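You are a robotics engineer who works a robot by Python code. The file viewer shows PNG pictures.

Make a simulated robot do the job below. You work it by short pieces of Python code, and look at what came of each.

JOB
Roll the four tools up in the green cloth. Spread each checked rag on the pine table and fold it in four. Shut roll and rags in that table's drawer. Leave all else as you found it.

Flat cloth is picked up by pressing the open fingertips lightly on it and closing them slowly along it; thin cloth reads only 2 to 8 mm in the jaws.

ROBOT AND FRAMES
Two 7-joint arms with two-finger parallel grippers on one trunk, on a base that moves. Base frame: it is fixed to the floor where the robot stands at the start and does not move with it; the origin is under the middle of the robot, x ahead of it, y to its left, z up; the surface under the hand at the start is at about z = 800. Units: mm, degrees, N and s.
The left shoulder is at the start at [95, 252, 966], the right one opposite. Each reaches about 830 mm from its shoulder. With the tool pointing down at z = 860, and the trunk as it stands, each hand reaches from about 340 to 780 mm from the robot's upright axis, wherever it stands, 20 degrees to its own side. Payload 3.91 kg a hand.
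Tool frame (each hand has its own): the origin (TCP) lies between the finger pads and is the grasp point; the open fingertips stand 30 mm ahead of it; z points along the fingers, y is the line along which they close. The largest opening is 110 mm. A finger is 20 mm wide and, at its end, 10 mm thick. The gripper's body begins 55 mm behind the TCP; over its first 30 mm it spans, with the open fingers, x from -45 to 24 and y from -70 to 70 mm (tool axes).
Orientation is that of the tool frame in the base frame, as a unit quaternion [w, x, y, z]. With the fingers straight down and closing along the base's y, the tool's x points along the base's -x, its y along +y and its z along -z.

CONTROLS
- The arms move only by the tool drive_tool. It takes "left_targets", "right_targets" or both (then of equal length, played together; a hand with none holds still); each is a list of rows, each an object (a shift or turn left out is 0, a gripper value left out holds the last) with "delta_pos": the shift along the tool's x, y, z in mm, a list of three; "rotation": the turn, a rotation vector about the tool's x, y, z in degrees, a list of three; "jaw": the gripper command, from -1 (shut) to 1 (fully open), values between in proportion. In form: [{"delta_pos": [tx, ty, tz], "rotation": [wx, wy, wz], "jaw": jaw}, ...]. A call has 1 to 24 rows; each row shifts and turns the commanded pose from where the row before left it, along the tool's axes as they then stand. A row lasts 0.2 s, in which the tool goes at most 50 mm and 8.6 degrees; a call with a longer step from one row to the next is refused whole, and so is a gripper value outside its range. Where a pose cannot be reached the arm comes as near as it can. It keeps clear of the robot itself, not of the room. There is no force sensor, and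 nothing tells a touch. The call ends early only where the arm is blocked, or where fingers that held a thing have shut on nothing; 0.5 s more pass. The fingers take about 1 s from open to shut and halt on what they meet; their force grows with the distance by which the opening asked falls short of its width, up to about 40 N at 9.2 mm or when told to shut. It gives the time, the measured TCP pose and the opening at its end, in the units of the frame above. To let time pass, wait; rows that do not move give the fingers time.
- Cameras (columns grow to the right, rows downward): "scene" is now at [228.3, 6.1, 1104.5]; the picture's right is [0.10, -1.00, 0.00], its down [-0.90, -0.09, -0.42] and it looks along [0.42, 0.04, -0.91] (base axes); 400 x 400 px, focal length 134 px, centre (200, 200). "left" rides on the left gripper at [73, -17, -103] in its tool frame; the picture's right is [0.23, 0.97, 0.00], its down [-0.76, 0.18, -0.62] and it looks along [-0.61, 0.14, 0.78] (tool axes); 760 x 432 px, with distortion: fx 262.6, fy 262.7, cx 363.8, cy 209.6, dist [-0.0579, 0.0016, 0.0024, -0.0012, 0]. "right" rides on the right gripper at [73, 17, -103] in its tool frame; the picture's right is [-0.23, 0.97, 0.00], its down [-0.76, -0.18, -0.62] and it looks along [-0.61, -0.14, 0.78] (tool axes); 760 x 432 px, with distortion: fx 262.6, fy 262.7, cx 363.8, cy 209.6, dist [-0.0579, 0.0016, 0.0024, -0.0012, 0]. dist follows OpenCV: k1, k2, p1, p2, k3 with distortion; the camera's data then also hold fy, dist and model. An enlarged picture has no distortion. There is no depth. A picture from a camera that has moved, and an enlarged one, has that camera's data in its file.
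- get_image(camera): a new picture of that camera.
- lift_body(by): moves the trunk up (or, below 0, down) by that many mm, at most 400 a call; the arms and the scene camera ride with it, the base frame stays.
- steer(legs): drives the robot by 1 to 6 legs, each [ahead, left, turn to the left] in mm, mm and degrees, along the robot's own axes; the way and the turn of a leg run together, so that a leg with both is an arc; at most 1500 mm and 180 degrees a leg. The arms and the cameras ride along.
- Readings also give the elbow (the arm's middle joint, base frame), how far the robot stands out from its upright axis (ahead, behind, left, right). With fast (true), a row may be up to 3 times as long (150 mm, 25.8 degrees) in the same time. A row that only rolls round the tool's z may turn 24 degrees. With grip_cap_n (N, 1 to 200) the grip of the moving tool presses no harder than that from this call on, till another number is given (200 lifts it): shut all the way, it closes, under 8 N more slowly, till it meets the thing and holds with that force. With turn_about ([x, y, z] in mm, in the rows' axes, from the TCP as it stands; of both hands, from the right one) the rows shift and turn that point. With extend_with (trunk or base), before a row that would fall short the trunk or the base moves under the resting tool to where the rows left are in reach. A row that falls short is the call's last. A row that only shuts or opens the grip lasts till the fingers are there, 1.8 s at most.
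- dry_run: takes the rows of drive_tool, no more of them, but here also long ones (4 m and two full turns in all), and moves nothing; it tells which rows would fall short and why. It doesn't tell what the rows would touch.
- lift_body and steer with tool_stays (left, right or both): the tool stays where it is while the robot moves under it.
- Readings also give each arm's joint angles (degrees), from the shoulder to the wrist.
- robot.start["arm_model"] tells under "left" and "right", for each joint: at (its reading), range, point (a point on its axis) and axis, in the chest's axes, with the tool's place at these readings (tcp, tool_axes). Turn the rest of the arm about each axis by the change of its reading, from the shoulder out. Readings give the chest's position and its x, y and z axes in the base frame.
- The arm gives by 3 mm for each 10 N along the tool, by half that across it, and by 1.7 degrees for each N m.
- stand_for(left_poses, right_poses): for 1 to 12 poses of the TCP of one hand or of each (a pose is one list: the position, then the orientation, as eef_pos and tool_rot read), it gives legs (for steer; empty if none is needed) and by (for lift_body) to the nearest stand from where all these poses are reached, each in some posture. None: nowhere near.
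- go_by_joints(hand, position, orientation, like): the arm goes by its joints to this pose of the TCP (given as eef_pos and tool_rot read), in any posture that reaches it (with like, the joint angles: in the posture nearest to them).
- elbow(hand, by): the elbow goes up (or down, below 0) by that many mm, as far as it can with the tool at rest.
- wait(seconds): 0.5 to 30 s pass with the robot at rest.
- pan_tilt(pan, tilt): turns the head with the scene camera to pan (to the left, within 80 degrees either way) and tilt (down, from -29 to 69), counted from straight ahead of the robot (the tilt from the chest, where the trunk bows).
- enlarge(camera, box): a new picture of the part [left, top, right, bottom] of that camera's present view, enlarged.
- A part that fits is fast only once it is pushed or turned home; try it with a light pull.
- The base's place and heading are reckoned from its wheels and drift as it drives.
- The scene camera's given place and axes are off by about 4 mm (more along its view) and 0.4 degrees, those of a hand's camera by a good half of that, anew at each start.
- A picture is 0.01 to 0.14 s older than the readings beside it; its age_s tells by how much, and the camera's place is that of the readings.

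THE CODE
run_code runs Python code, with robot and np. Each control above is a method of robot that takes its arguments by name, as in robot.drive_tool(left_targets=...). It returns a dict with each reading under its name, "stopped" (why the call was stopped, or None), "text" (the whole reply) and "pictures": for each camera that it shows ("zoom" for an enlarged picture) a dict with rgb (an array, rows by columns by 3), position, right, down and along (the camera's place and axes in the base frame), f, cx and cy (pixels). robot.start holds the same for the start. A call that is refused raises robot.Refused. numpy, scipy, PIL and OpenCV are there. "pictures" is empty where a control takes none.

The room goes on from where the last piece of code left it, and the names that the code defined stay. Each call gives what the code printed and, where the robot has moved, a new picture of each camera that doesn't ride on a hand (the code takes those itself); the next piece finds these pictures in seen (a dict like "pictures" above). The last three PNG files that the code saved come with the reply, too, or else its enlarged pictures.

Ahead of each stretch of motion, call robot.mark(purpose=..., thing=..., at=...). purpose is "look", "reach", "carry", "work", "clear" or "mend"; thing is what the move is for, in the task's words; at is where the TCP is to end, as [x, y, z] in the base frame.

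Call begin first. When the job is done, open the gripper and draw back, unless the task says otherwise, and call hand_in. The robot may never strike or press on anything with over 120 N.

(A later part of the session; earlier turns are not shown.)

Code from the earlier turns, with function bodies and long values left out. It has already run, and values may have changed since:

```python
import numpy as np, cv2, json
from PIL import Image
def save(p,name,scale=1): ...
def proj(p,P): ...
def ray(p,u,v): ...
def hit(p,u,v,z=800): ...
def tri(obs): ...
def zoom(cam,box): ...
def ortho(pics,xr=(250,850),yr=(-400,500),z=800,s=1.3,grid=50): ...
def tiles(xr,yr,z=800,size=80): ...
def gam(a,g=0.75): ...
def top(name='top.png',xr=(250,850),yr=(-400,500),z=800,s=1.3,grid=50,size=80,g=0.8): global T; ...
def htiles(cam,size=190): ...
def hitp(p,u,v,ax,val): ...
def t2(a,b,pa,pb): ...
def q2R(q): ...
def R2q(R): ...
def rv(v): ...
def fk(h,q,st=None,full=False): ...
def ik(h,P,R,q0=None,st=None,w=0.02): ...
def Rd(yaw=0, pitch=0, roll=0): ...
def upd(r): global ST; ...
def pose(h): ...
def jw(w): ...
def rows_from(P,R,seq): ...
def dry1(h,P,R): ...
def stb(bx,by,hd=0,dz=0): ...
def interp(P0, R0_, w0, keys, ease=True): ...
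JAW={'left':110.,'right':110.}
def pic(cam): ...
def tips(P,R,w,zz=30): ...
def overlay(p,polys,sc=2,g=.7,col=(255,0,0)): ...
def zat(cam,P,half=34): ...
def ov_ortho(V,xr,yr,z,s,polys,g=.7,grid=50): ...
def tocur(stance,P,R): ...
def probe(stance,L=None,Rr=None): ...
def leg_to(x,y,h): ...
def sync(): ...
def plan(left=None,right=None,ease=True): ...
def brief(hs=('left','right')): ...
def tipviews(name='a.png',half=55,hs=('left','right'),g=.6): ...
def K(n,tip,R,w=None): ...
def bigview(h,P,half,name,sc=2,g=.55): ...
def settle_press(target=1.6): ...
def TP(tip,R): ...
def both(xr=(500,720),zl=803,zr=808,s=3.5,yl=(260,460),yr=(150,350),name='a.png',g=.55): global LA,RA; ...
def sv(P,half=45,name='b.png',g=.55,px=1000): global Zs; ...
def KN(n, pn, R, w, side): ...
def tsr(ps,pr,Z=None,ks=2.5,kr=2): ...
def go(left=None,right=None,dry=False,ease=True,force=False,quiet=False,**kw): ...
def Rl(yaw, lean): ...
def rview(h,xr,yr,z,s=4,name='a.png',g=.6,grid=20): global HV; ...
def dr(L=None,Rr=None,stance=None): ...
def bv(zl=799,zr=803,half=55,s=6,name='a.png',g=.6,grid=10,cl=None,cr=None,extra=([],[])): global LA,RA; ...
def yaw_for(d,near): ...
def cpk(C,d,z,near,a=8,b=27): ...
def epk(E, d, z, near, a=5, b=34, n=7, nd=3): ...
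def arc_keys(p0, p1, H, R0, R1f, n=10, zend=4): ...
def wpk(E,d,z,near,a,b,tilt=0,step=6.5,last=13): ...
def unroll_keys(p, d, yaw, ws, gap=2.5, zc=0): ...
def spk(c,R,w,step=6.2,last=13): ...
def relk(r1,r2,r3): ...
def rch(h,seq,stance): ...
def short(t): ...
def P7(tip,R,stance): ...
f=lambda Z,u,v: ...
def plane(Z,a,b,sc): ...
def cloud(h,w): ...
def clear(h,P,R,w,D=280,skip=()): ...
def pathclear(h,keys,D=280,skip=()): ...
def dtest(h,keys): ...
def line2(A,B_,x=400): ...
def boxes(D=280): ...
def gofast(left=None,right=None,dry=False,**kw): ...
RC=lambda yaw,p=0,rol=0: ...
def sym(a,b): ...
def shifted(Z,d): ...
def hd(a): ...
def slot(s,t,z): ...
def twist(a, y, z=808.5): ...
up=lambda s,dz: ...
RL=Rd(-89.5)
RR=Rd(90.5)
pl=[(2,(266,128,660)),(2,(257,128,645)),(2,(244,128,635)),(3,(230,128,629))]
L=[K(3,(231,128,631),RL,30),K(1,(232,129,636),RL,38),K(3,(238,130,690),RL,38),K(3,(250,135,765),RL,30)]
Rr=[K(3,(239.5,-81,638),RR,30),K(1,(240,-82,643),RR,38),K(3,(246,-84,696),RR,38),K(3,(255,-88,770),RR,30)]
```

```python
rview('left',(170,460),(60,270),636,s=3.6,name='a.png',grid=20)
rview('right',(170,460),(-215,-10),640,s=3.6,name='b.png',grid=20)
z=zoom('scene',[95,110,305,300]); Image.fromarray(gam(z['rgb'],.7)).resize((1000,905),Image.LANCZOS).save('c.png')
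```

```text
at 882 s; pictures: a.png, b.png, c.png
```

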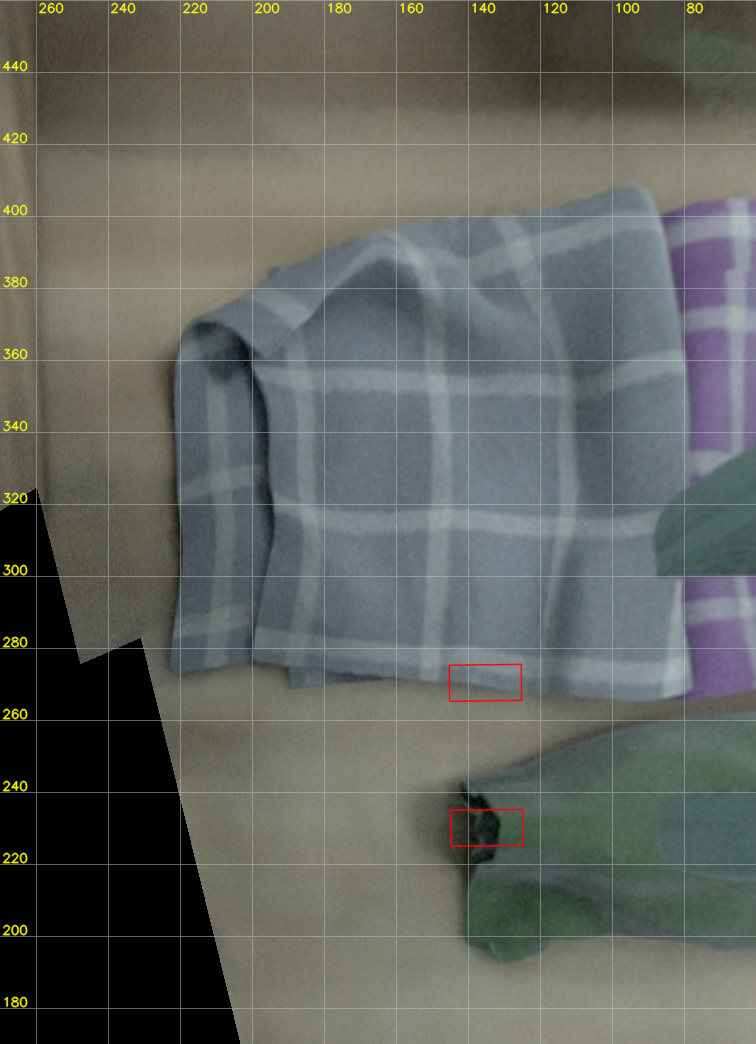

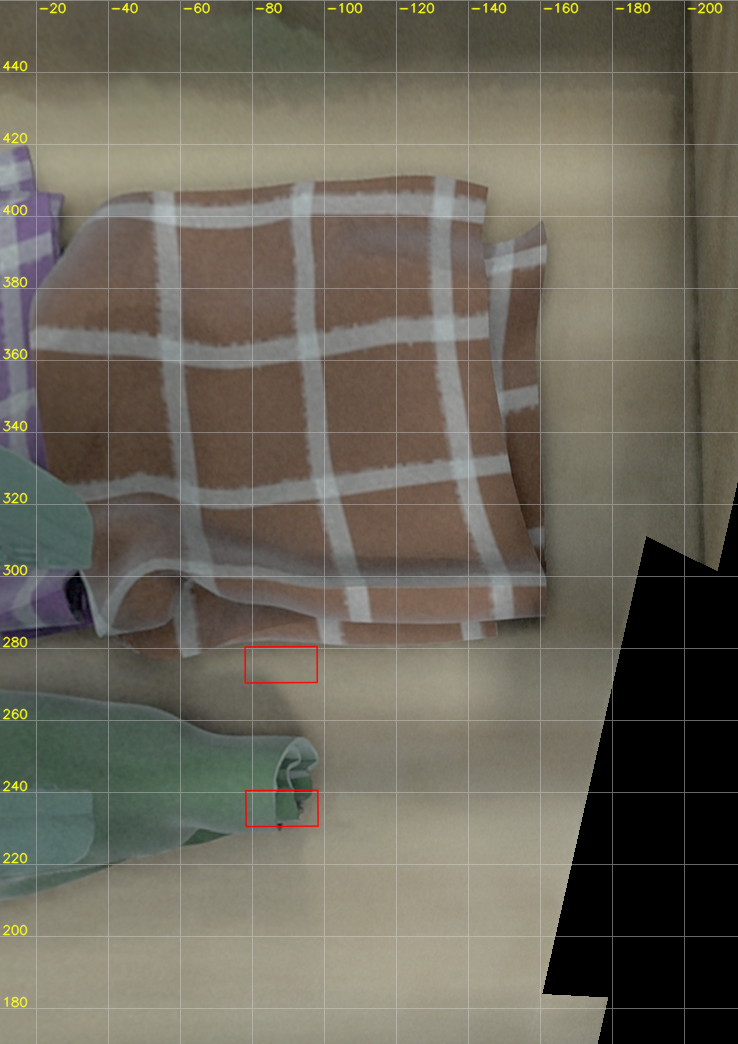

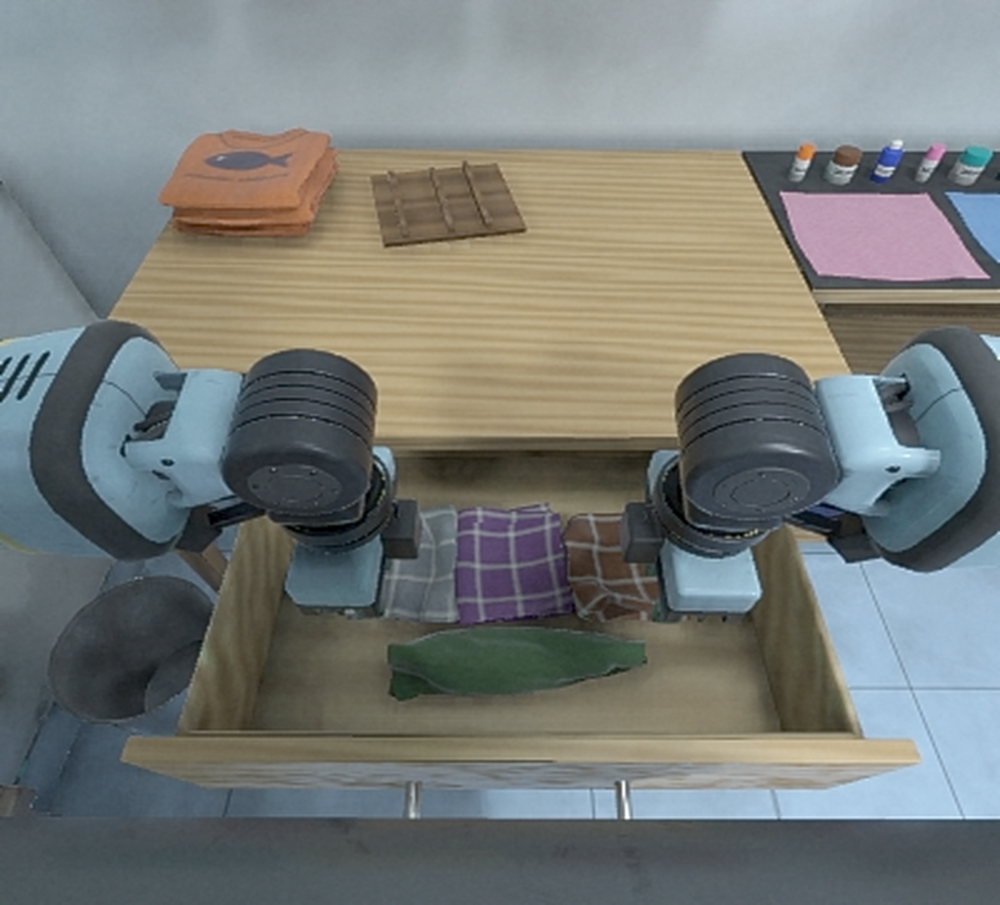

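```python
def push_keys(yaw,y=5):
    ks=[K(2,(235,-75,802),Rd(90),10),K(5,(130,-15,802),Rd(yaw,-3),0),K(2,(104,y,790),Rd(yaw,-3),0),K(2,(104,y,750),Rd(yaw,-3),0)]
    return ks
def pk(n,xf,p,yaw,y=5,zf=748):
    R=Rd(yaw,p); lead=np.array([np.cos(np.radians(p)),0,np.sin(np.radians(p))])*11
    return K(n,np.array([xf,y+(xf-130)*.028,zf])-lead,R,0)
for yaw in (90,60,30,0):
    ks=push_keys(yaw)+[pk(2,135,0,yaw),pk(4,220,12,yaw),pk(4,320,28,yaw),pk(3,400,40,yaw),pk(1,412,40,yaw)]
    print(yaw,dtest('right',ks))
    k=ks[-1]; print('  end clearance',{a:round(b) for a,b in clear('right',k[1],k[2],3,D=0).items()})
    print('  ',pathclear('right',push_keys(yaw)))
print(dtest('left',[K(3,(255,150,815),Rd(-85),50),K(5,(300,290,870),Rd(-55),80)]))
```

```text
90 OK
  end clearance {'front': -8, 'wl': 216, 'wr': 166, 'top': -1, 'legR': 186}
   [('fr', 71), ('fr', 68), ('fr', 55), ('fr', 39), ('fr', 30), ('fr', 29), ('fr', 28), ('fr', 25), ('fr', 19), ('fr', 9), ('fr', 4)]
60 OK
  end clearance {'front': -11, 'wl': 194, 'wr': 180, 'top': -3, 'legR': 207}
   [('fr', 71), ('fr', 68), ('fr', 54), ('fr', 38), ('fr', 29), ('fr', 29), ('fr', 28), ('fr', 25), ('fr', 17), ('fr', 6), ('fr', 4)]
30 OK
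  end clearance {'front': -10, 'wl': 181, 'wr': 167, 'top': 0, 'legR': 193}
   [('fr', 71), ('fr', 68), ('fr', 53), ('fr', 37), ('fr', 30), ('fr', 29), ('fr', 28), ('fr', 25), ('fr', 17), ('fr', 6), ('fr', 5)]
0 OK
  end clearance {'front': -7, 'wl': 193, 'wr': 170, 'top': 5, 'legR': 194}
   [('fr', 71), ('fr', 68), ('fr', 53), ('fr', 37), ('fr', 29), ('fr', 29), ('fr', 28), ('fr', 25), ('fr', 19), ('fr', 10), ('fr', 9)]
OK
at 882 s; pictures: scene
```

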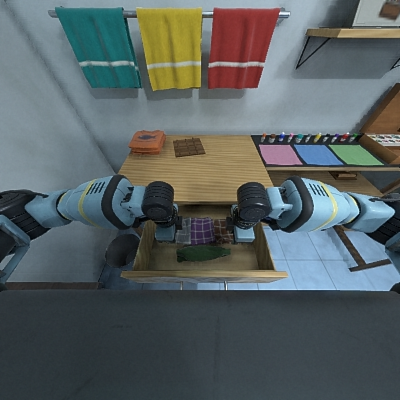

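```python
R_=Rd(88,-2)
ks=[K(2,(235,-76,803),Rd(90),10),K(5,(128,-15,804),R_,0),K(1,(103,0,792),R_,0),K(3,(101,5,742),R_,0)]
kp=[pk(2,135,0,88,zf=741),pk(4,220,14,89,zf=740),pk(4,320,32,90,zf=739),pk(3,400,45,91,zf=738),pk(1,412,45,91,zf=738)]
print(dtest('right',ks+kp), pathclear('right',ks)); k=kp[-1]; print({a:round(b) for a,b in clear('right',k[1],k[2],3,D=0).items()})
robot.mark(purpose='reach',thing='drawer front',at=[101,5,772])
go(left=[K(3,(255,155,818),Rd(-86),50),K(8,(290,300,875),Rd(-60),90)],right=ks)
top('a.png',xr=(80,480),yr=(-260,310),z=630,s=1.9,grid=20,size=60,g=0.6)
zr=bigview('right',(125,0,755),70,'b.png',sc=1.3,g=.7)
```

```text
OK [('fr', 71), ('fr', 69), ('fr', 56), ('fr', 42), ('fr', 32), ('fr', 31), ('fr', 31), ('fr', 21), ('fr', 11), ('fr', 7), ('fr', 4)]
{'front': -8, 'wl': 213, 'wr': 162, 'top': 5, 'legR': 185}
  left err [-0.4  0.4  0. ] rot err [-0.3  0.  -0. ]
  right err [-0.4 -0.1  0. ] rot err [-0.1 -0.1  0.1]
  left [289.6 300.4 905. ] z-ax [-0.0, -0.0, -1.0] y-ax [0.87, 0.5, -0.0] open 89.8 q [111, 57, -75, 120, 89, -98, 0] elb [112, 550, 1053]
  right [101.6   4.9 772. ] z-ax [-0.03, -0.0, -1.0] y-ax [-1.0, 0.03, 0.03] open 0.0 q [96, 16, -97, 133, 65, -96, 31] elb [232, -277, 940]
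  t 884.4 base [-148.4, 26.0, 1.9] chest [-91.4, 27.3, 1090.6]
at 884 s; pictures: scene, a.png, b.png
```

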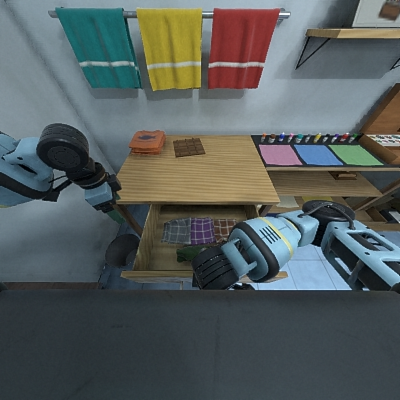

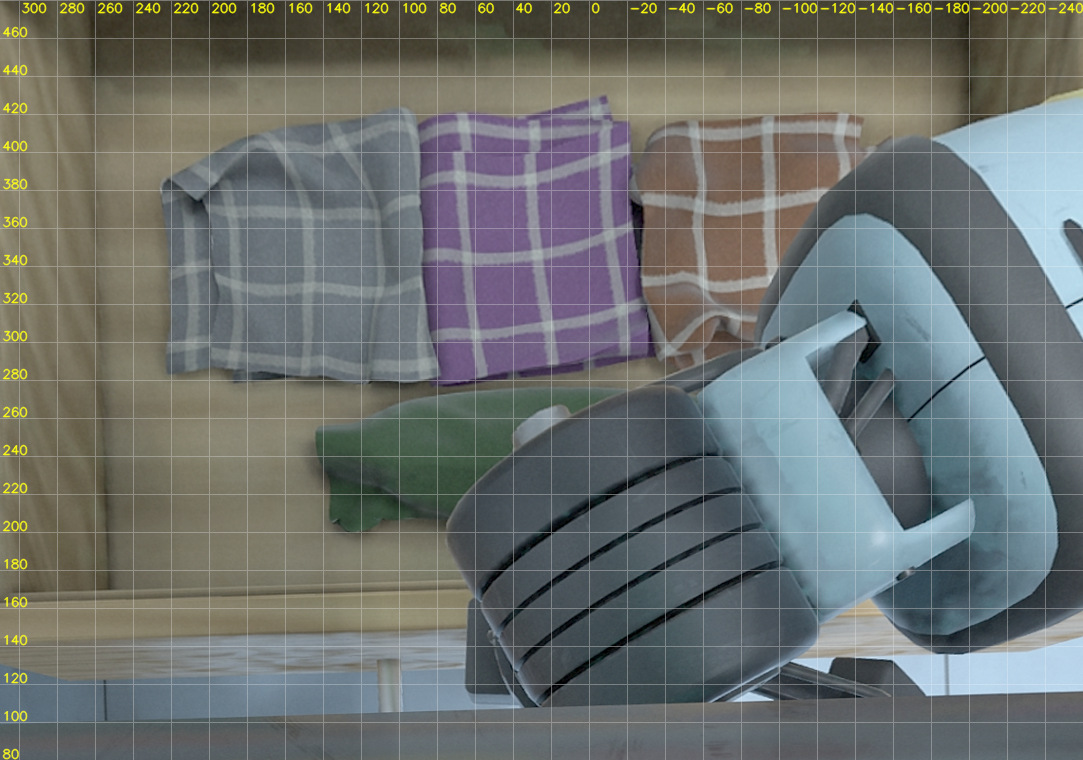

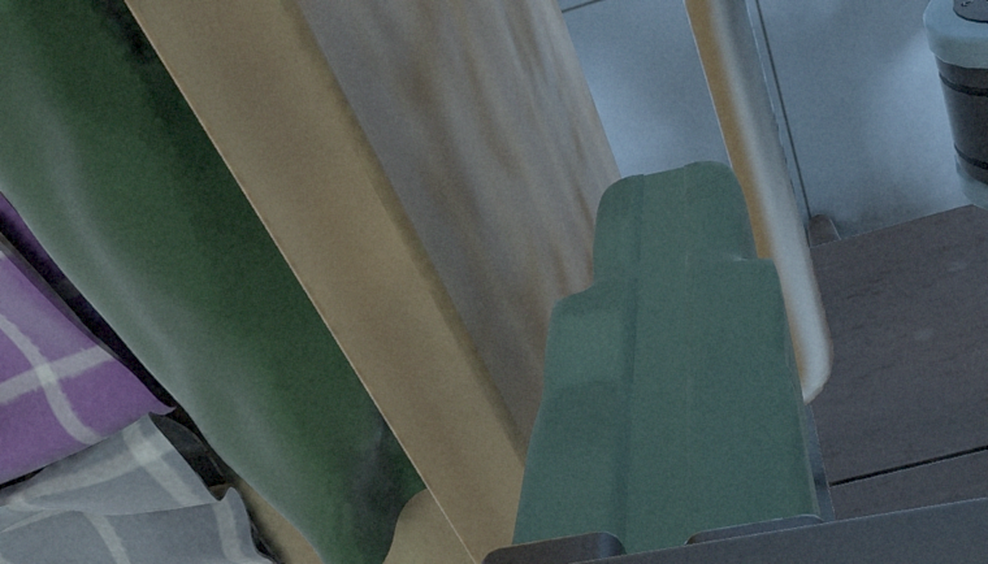

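```python
robot.mark(purpose='work',thing="pine table's drawer, push it shut",at=[382,13,752])
kp=[pk(3,135,2,88,zf=741),pk(5,220,15,89,zf=740),pk(5,320,32,90,zf=739),pk(6,398,45,91,zf=738)]
go(right=kp)
z=zoom('scene',[100,165,300,265]); Image.fromarray(gam(z['rgb'],.7)).resize((1200,600),Image.LANCZOS).save('a.png')
zr=bigview('right',(405,-20,765),80,'b.png',sc=1.3,g=.7)
zl=bigview('left',(402,270,765),50,'c.png',sc=1.3,g=.7)
```

```text
right err [-0.3 -0.2 -0.3] rot err [-0.  0. -0.]
  right [368.7  12.3 751.1] z-ax [0.71, -0.0, -0.71] y-ax [-0.71, -0.02, -0.71] open 0.0 q [107, 16, -110, 107, 24, -84, 17] elb [250, -279, 988]
  t 888.6 base [-148.4, 26.0, 1.9] chest [-91.6, 27.5, 1090.3]
at 889 s; pictures: scene, a.png, b.png, c.png
```

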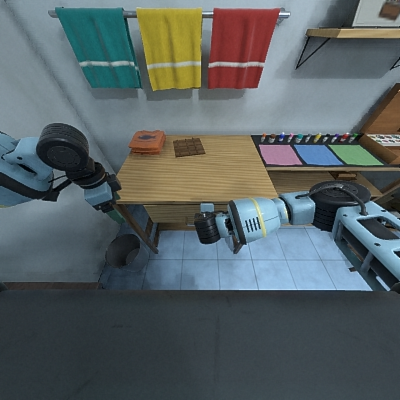

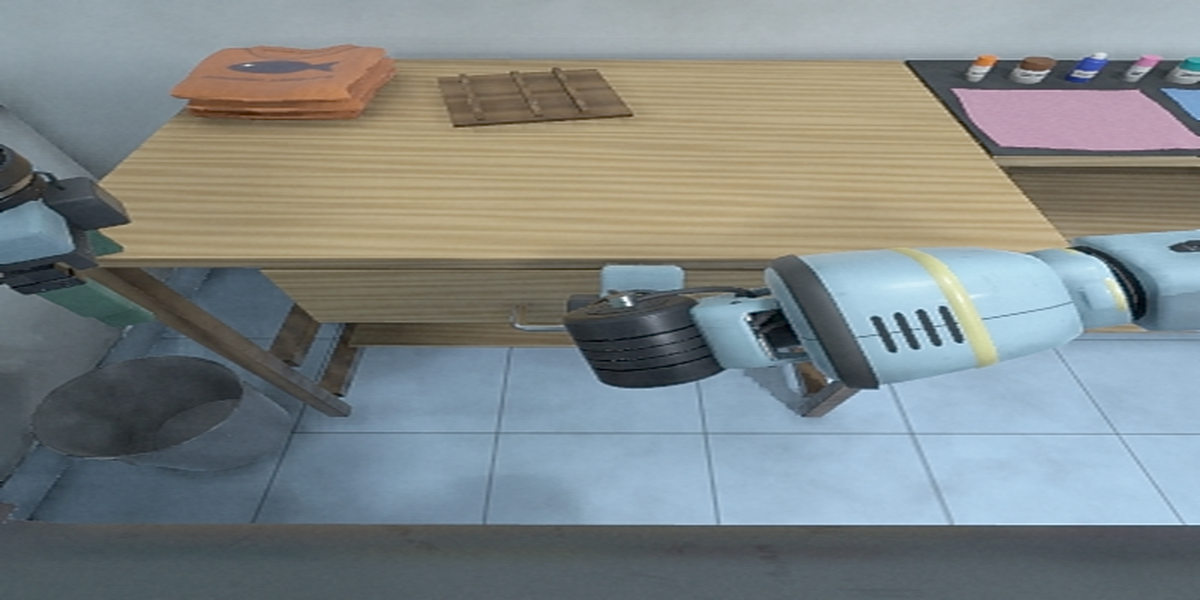

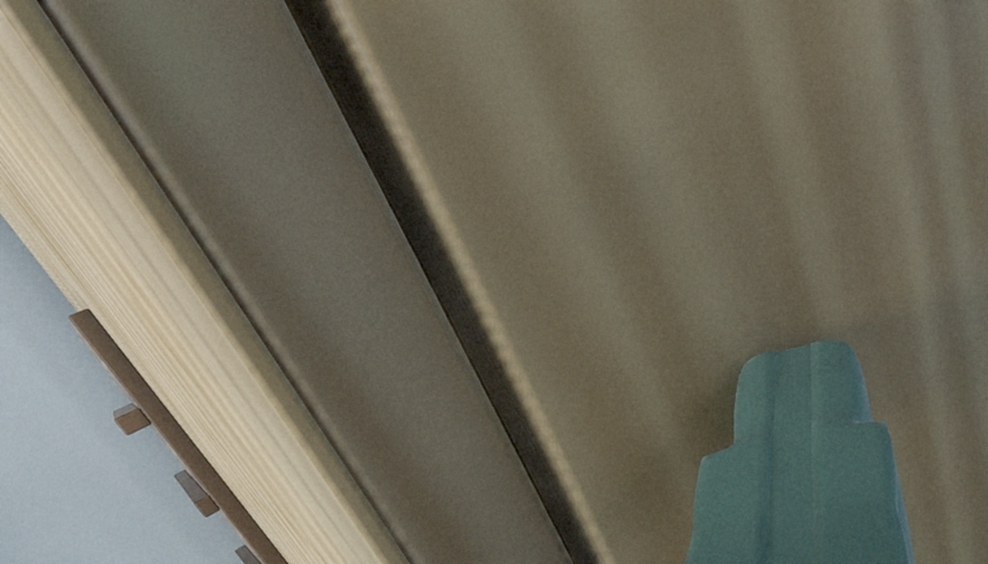

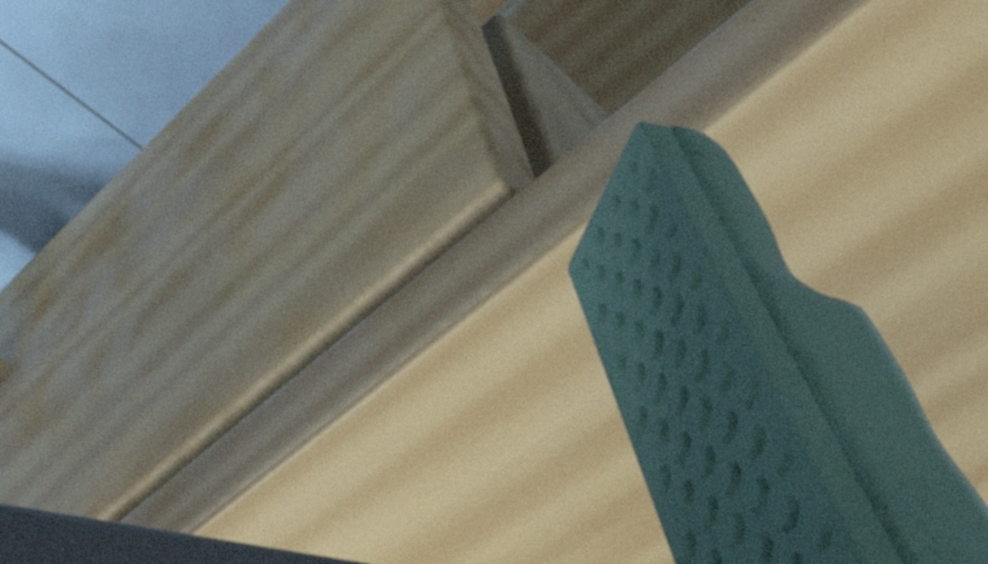

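```python
go(right=[pk(5,413,45,91,zf=738)])
zl=bigview('left',(408,275,745),40,'c.png',sc=1.3,g=.7)
```

```text
right err [-5.8 -0.7  0.1] rot err [0.  0.5 0.1]
  right [378.2  12.2 751.5] z-ax [0.7, 0.0, -0.71] y-ax [-0.71, -0.02, -0.7] open 0.0 q [107, 16, -109, 105, 25, -82, 16] elb [250, -279, 989]
  t 889.8 base [-149.7, 26.8, 1.8] chest [-92.6, 27.1, 1090.1]
at 890 s; pictures: scene, c.png
```

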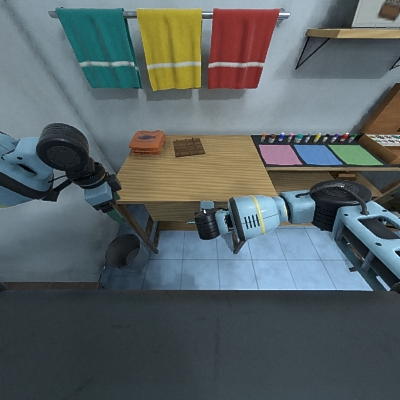

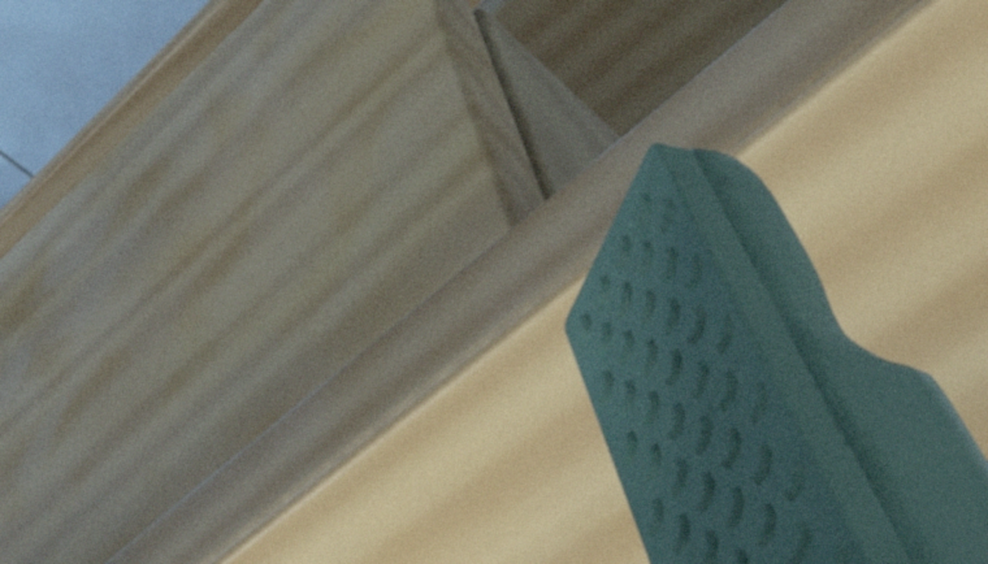

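```python
robot.mark(purpose='clear',thing="pine table's drawer",at=[280,-230,900])
ks=[pk(2,385,45,91,zf=740),K(3,(310,-40,775),Rd(88,32),30),K(6,(290,-230,872),Rd(65,3),90)]
print(dtest('right',ks),pathclear('right',ks,D=0))
go(right=ks)
zl=bigview('left',(408,275,745),40,'c.png',sc=1.3,g=.7)
z=zoom('scene',[90,100,310,320]); Image.fromarray(gam(z['rgb'],.7)).resize((1000,1000),Image.LANCZOS).save('a.png')
top('b.png',xr=(330,460),yr=(-260,310),z=668,s=1.9,grid=20,size=60,g=0.6)
```

```text
OK [('fr', 1), ('fr', 19), ('to', 38), ('to', 52), ('to', 62), ('to', 61), ('to', 66), ('to', 75), ('to', 86), ('to', 93), ('to', 93)]
  right err [ 0.2 -0.3 -0.1] rot err [-0.1  0.2  0.1]
  right [ 288.6 -230.3  901.9] z-ax [0.05, -0.0, -1.0] y-ax [-0.91, 0.42, -0.05] open 90.1 q [122, 62, -88, 126, 89, -91, 0] elb [125, -497, 1082]
  t 892.5 base [-149.5, 26.9, 1.8] chest [-91.4, 27.5, 1090.4]
at 892 s; pictures: scene, c.png, a.png, b.png
```

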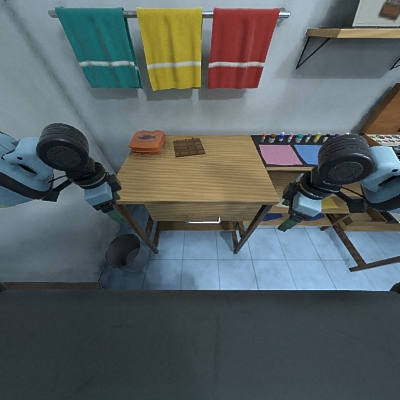

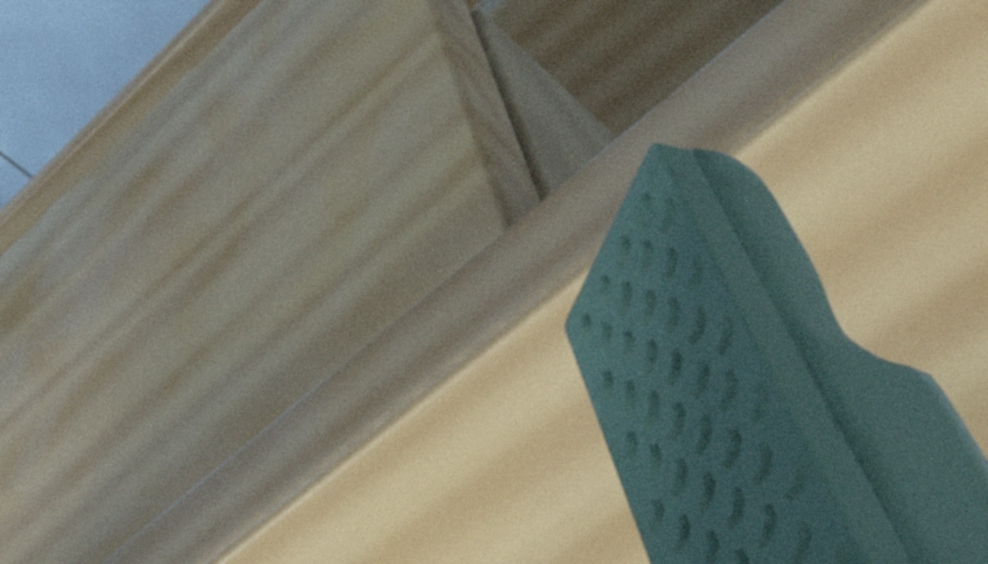

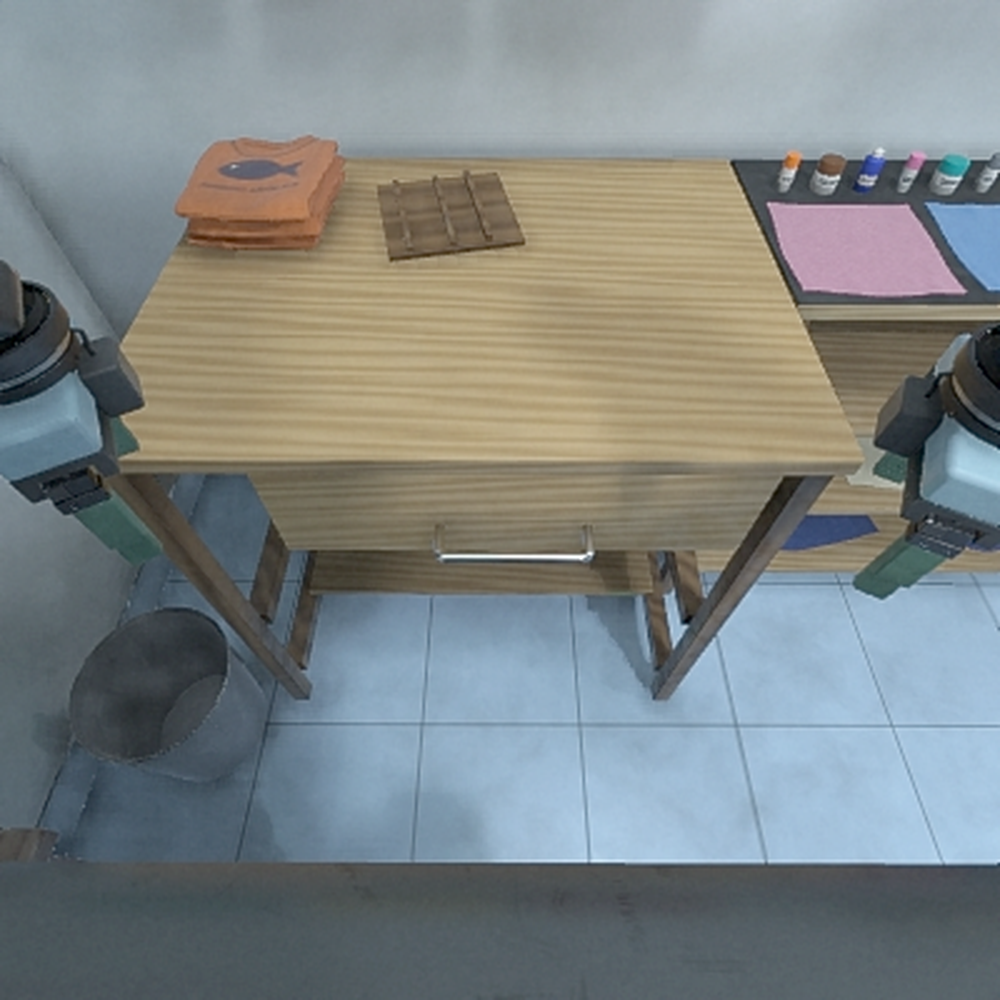

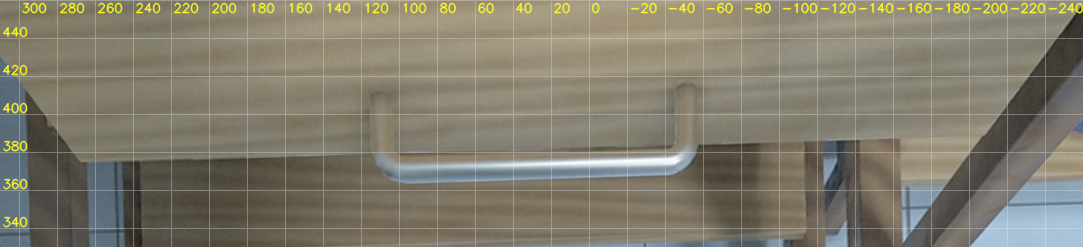

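```python
s0=robot.start['pictures']['scene']; s1=pic('scene')
a=Image.fromarray(gam(s0['rgb'],.7)).resize((800,800),Image.LANCZOS); b=Image.fromarray(gam(s1['rgb'],.7)).resize((800,800),Image.LANCZOS)
Image.fromarray(np.hstack([np.array(a),np.array(b)])).save('a.png')
z=zoom('scene',[240,110,400,270]); Image.fromarray(gam(z['rgb'],.7)).resize((900,900),Image.LANCZOS).save('b.png')
top('c.png',xr=(640,960),yr=(-60,500),z=808,s=1.8,grid=40,size=50,g=0.7)
```

```text
at 892 s; pictures: a.png, b.png, c.png
```

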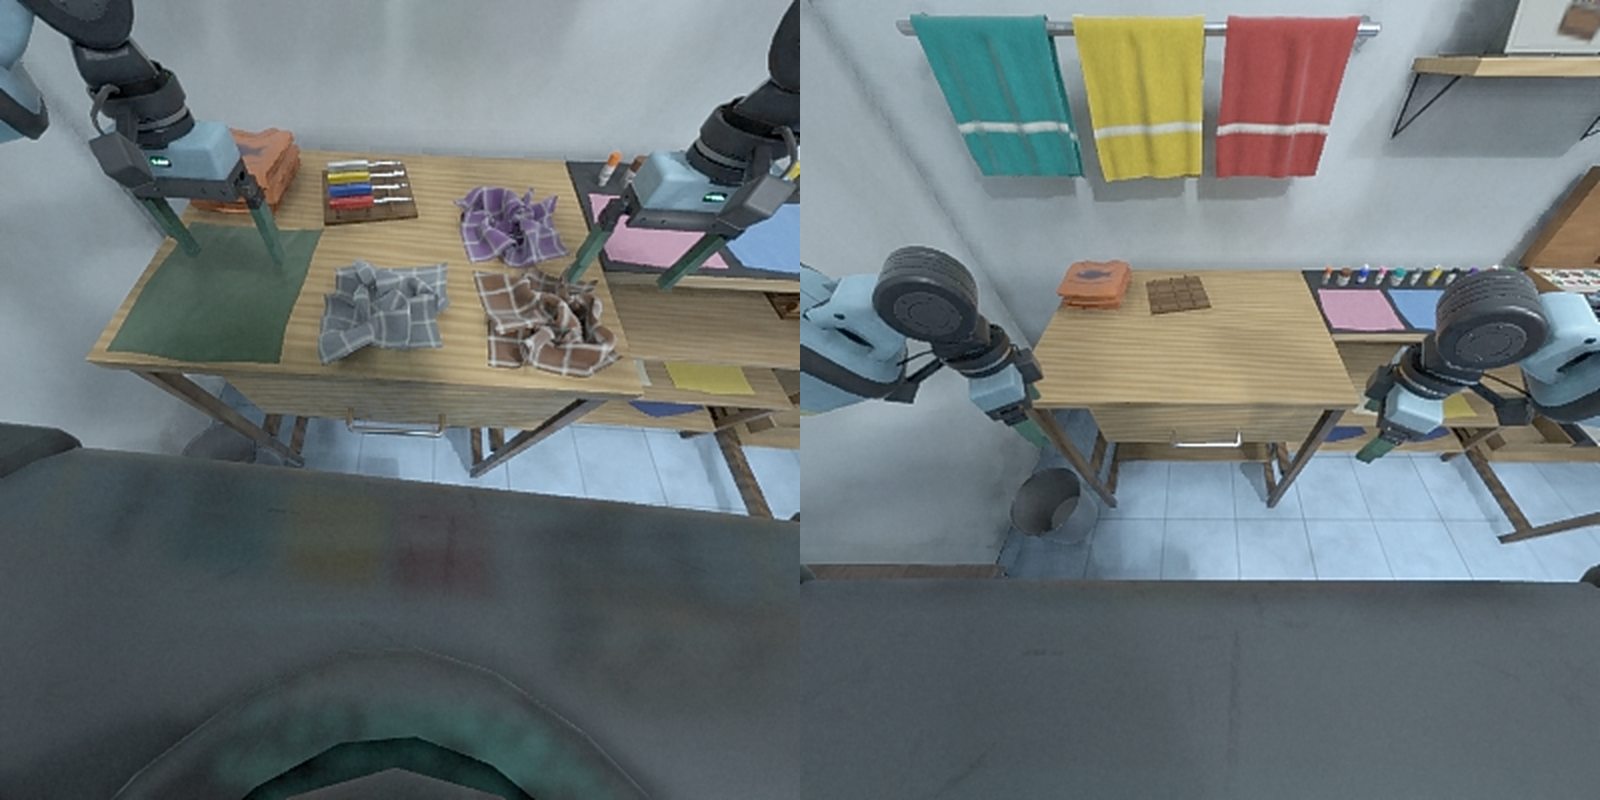

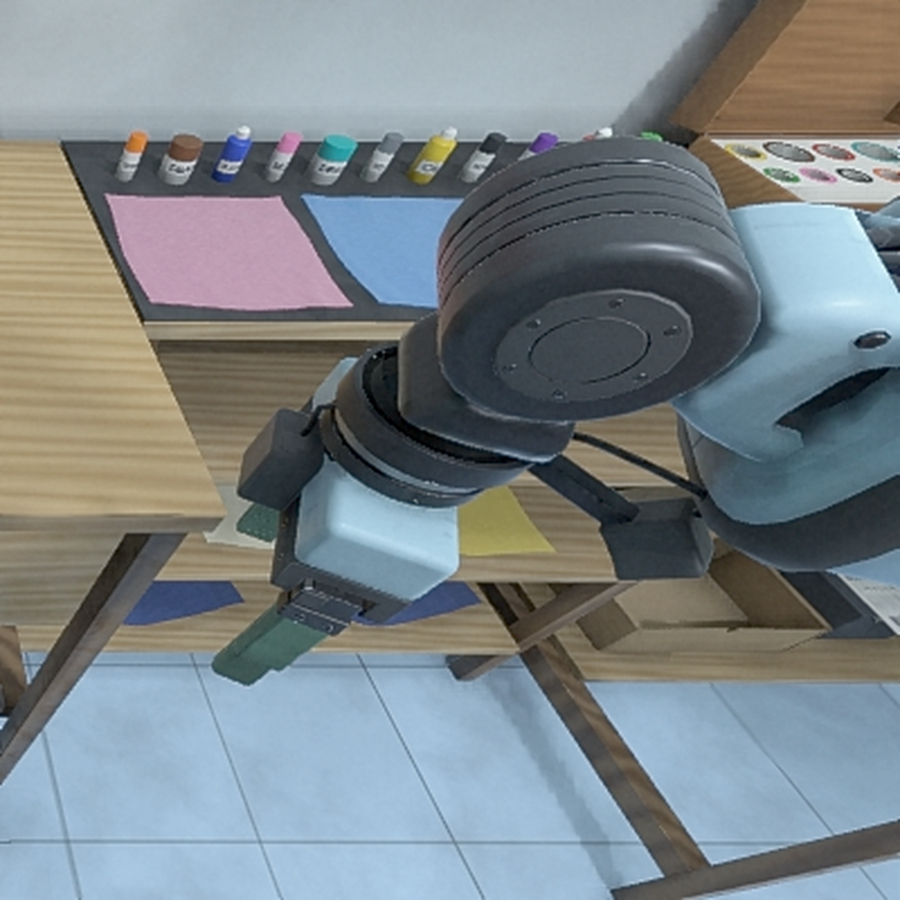

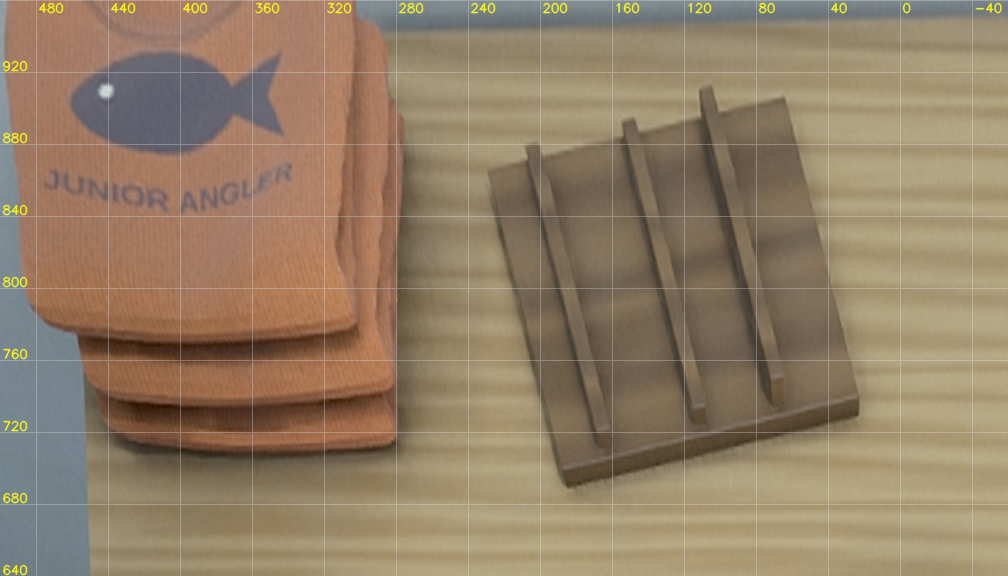

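Request:
hand_in()

```text
Handed in.
```

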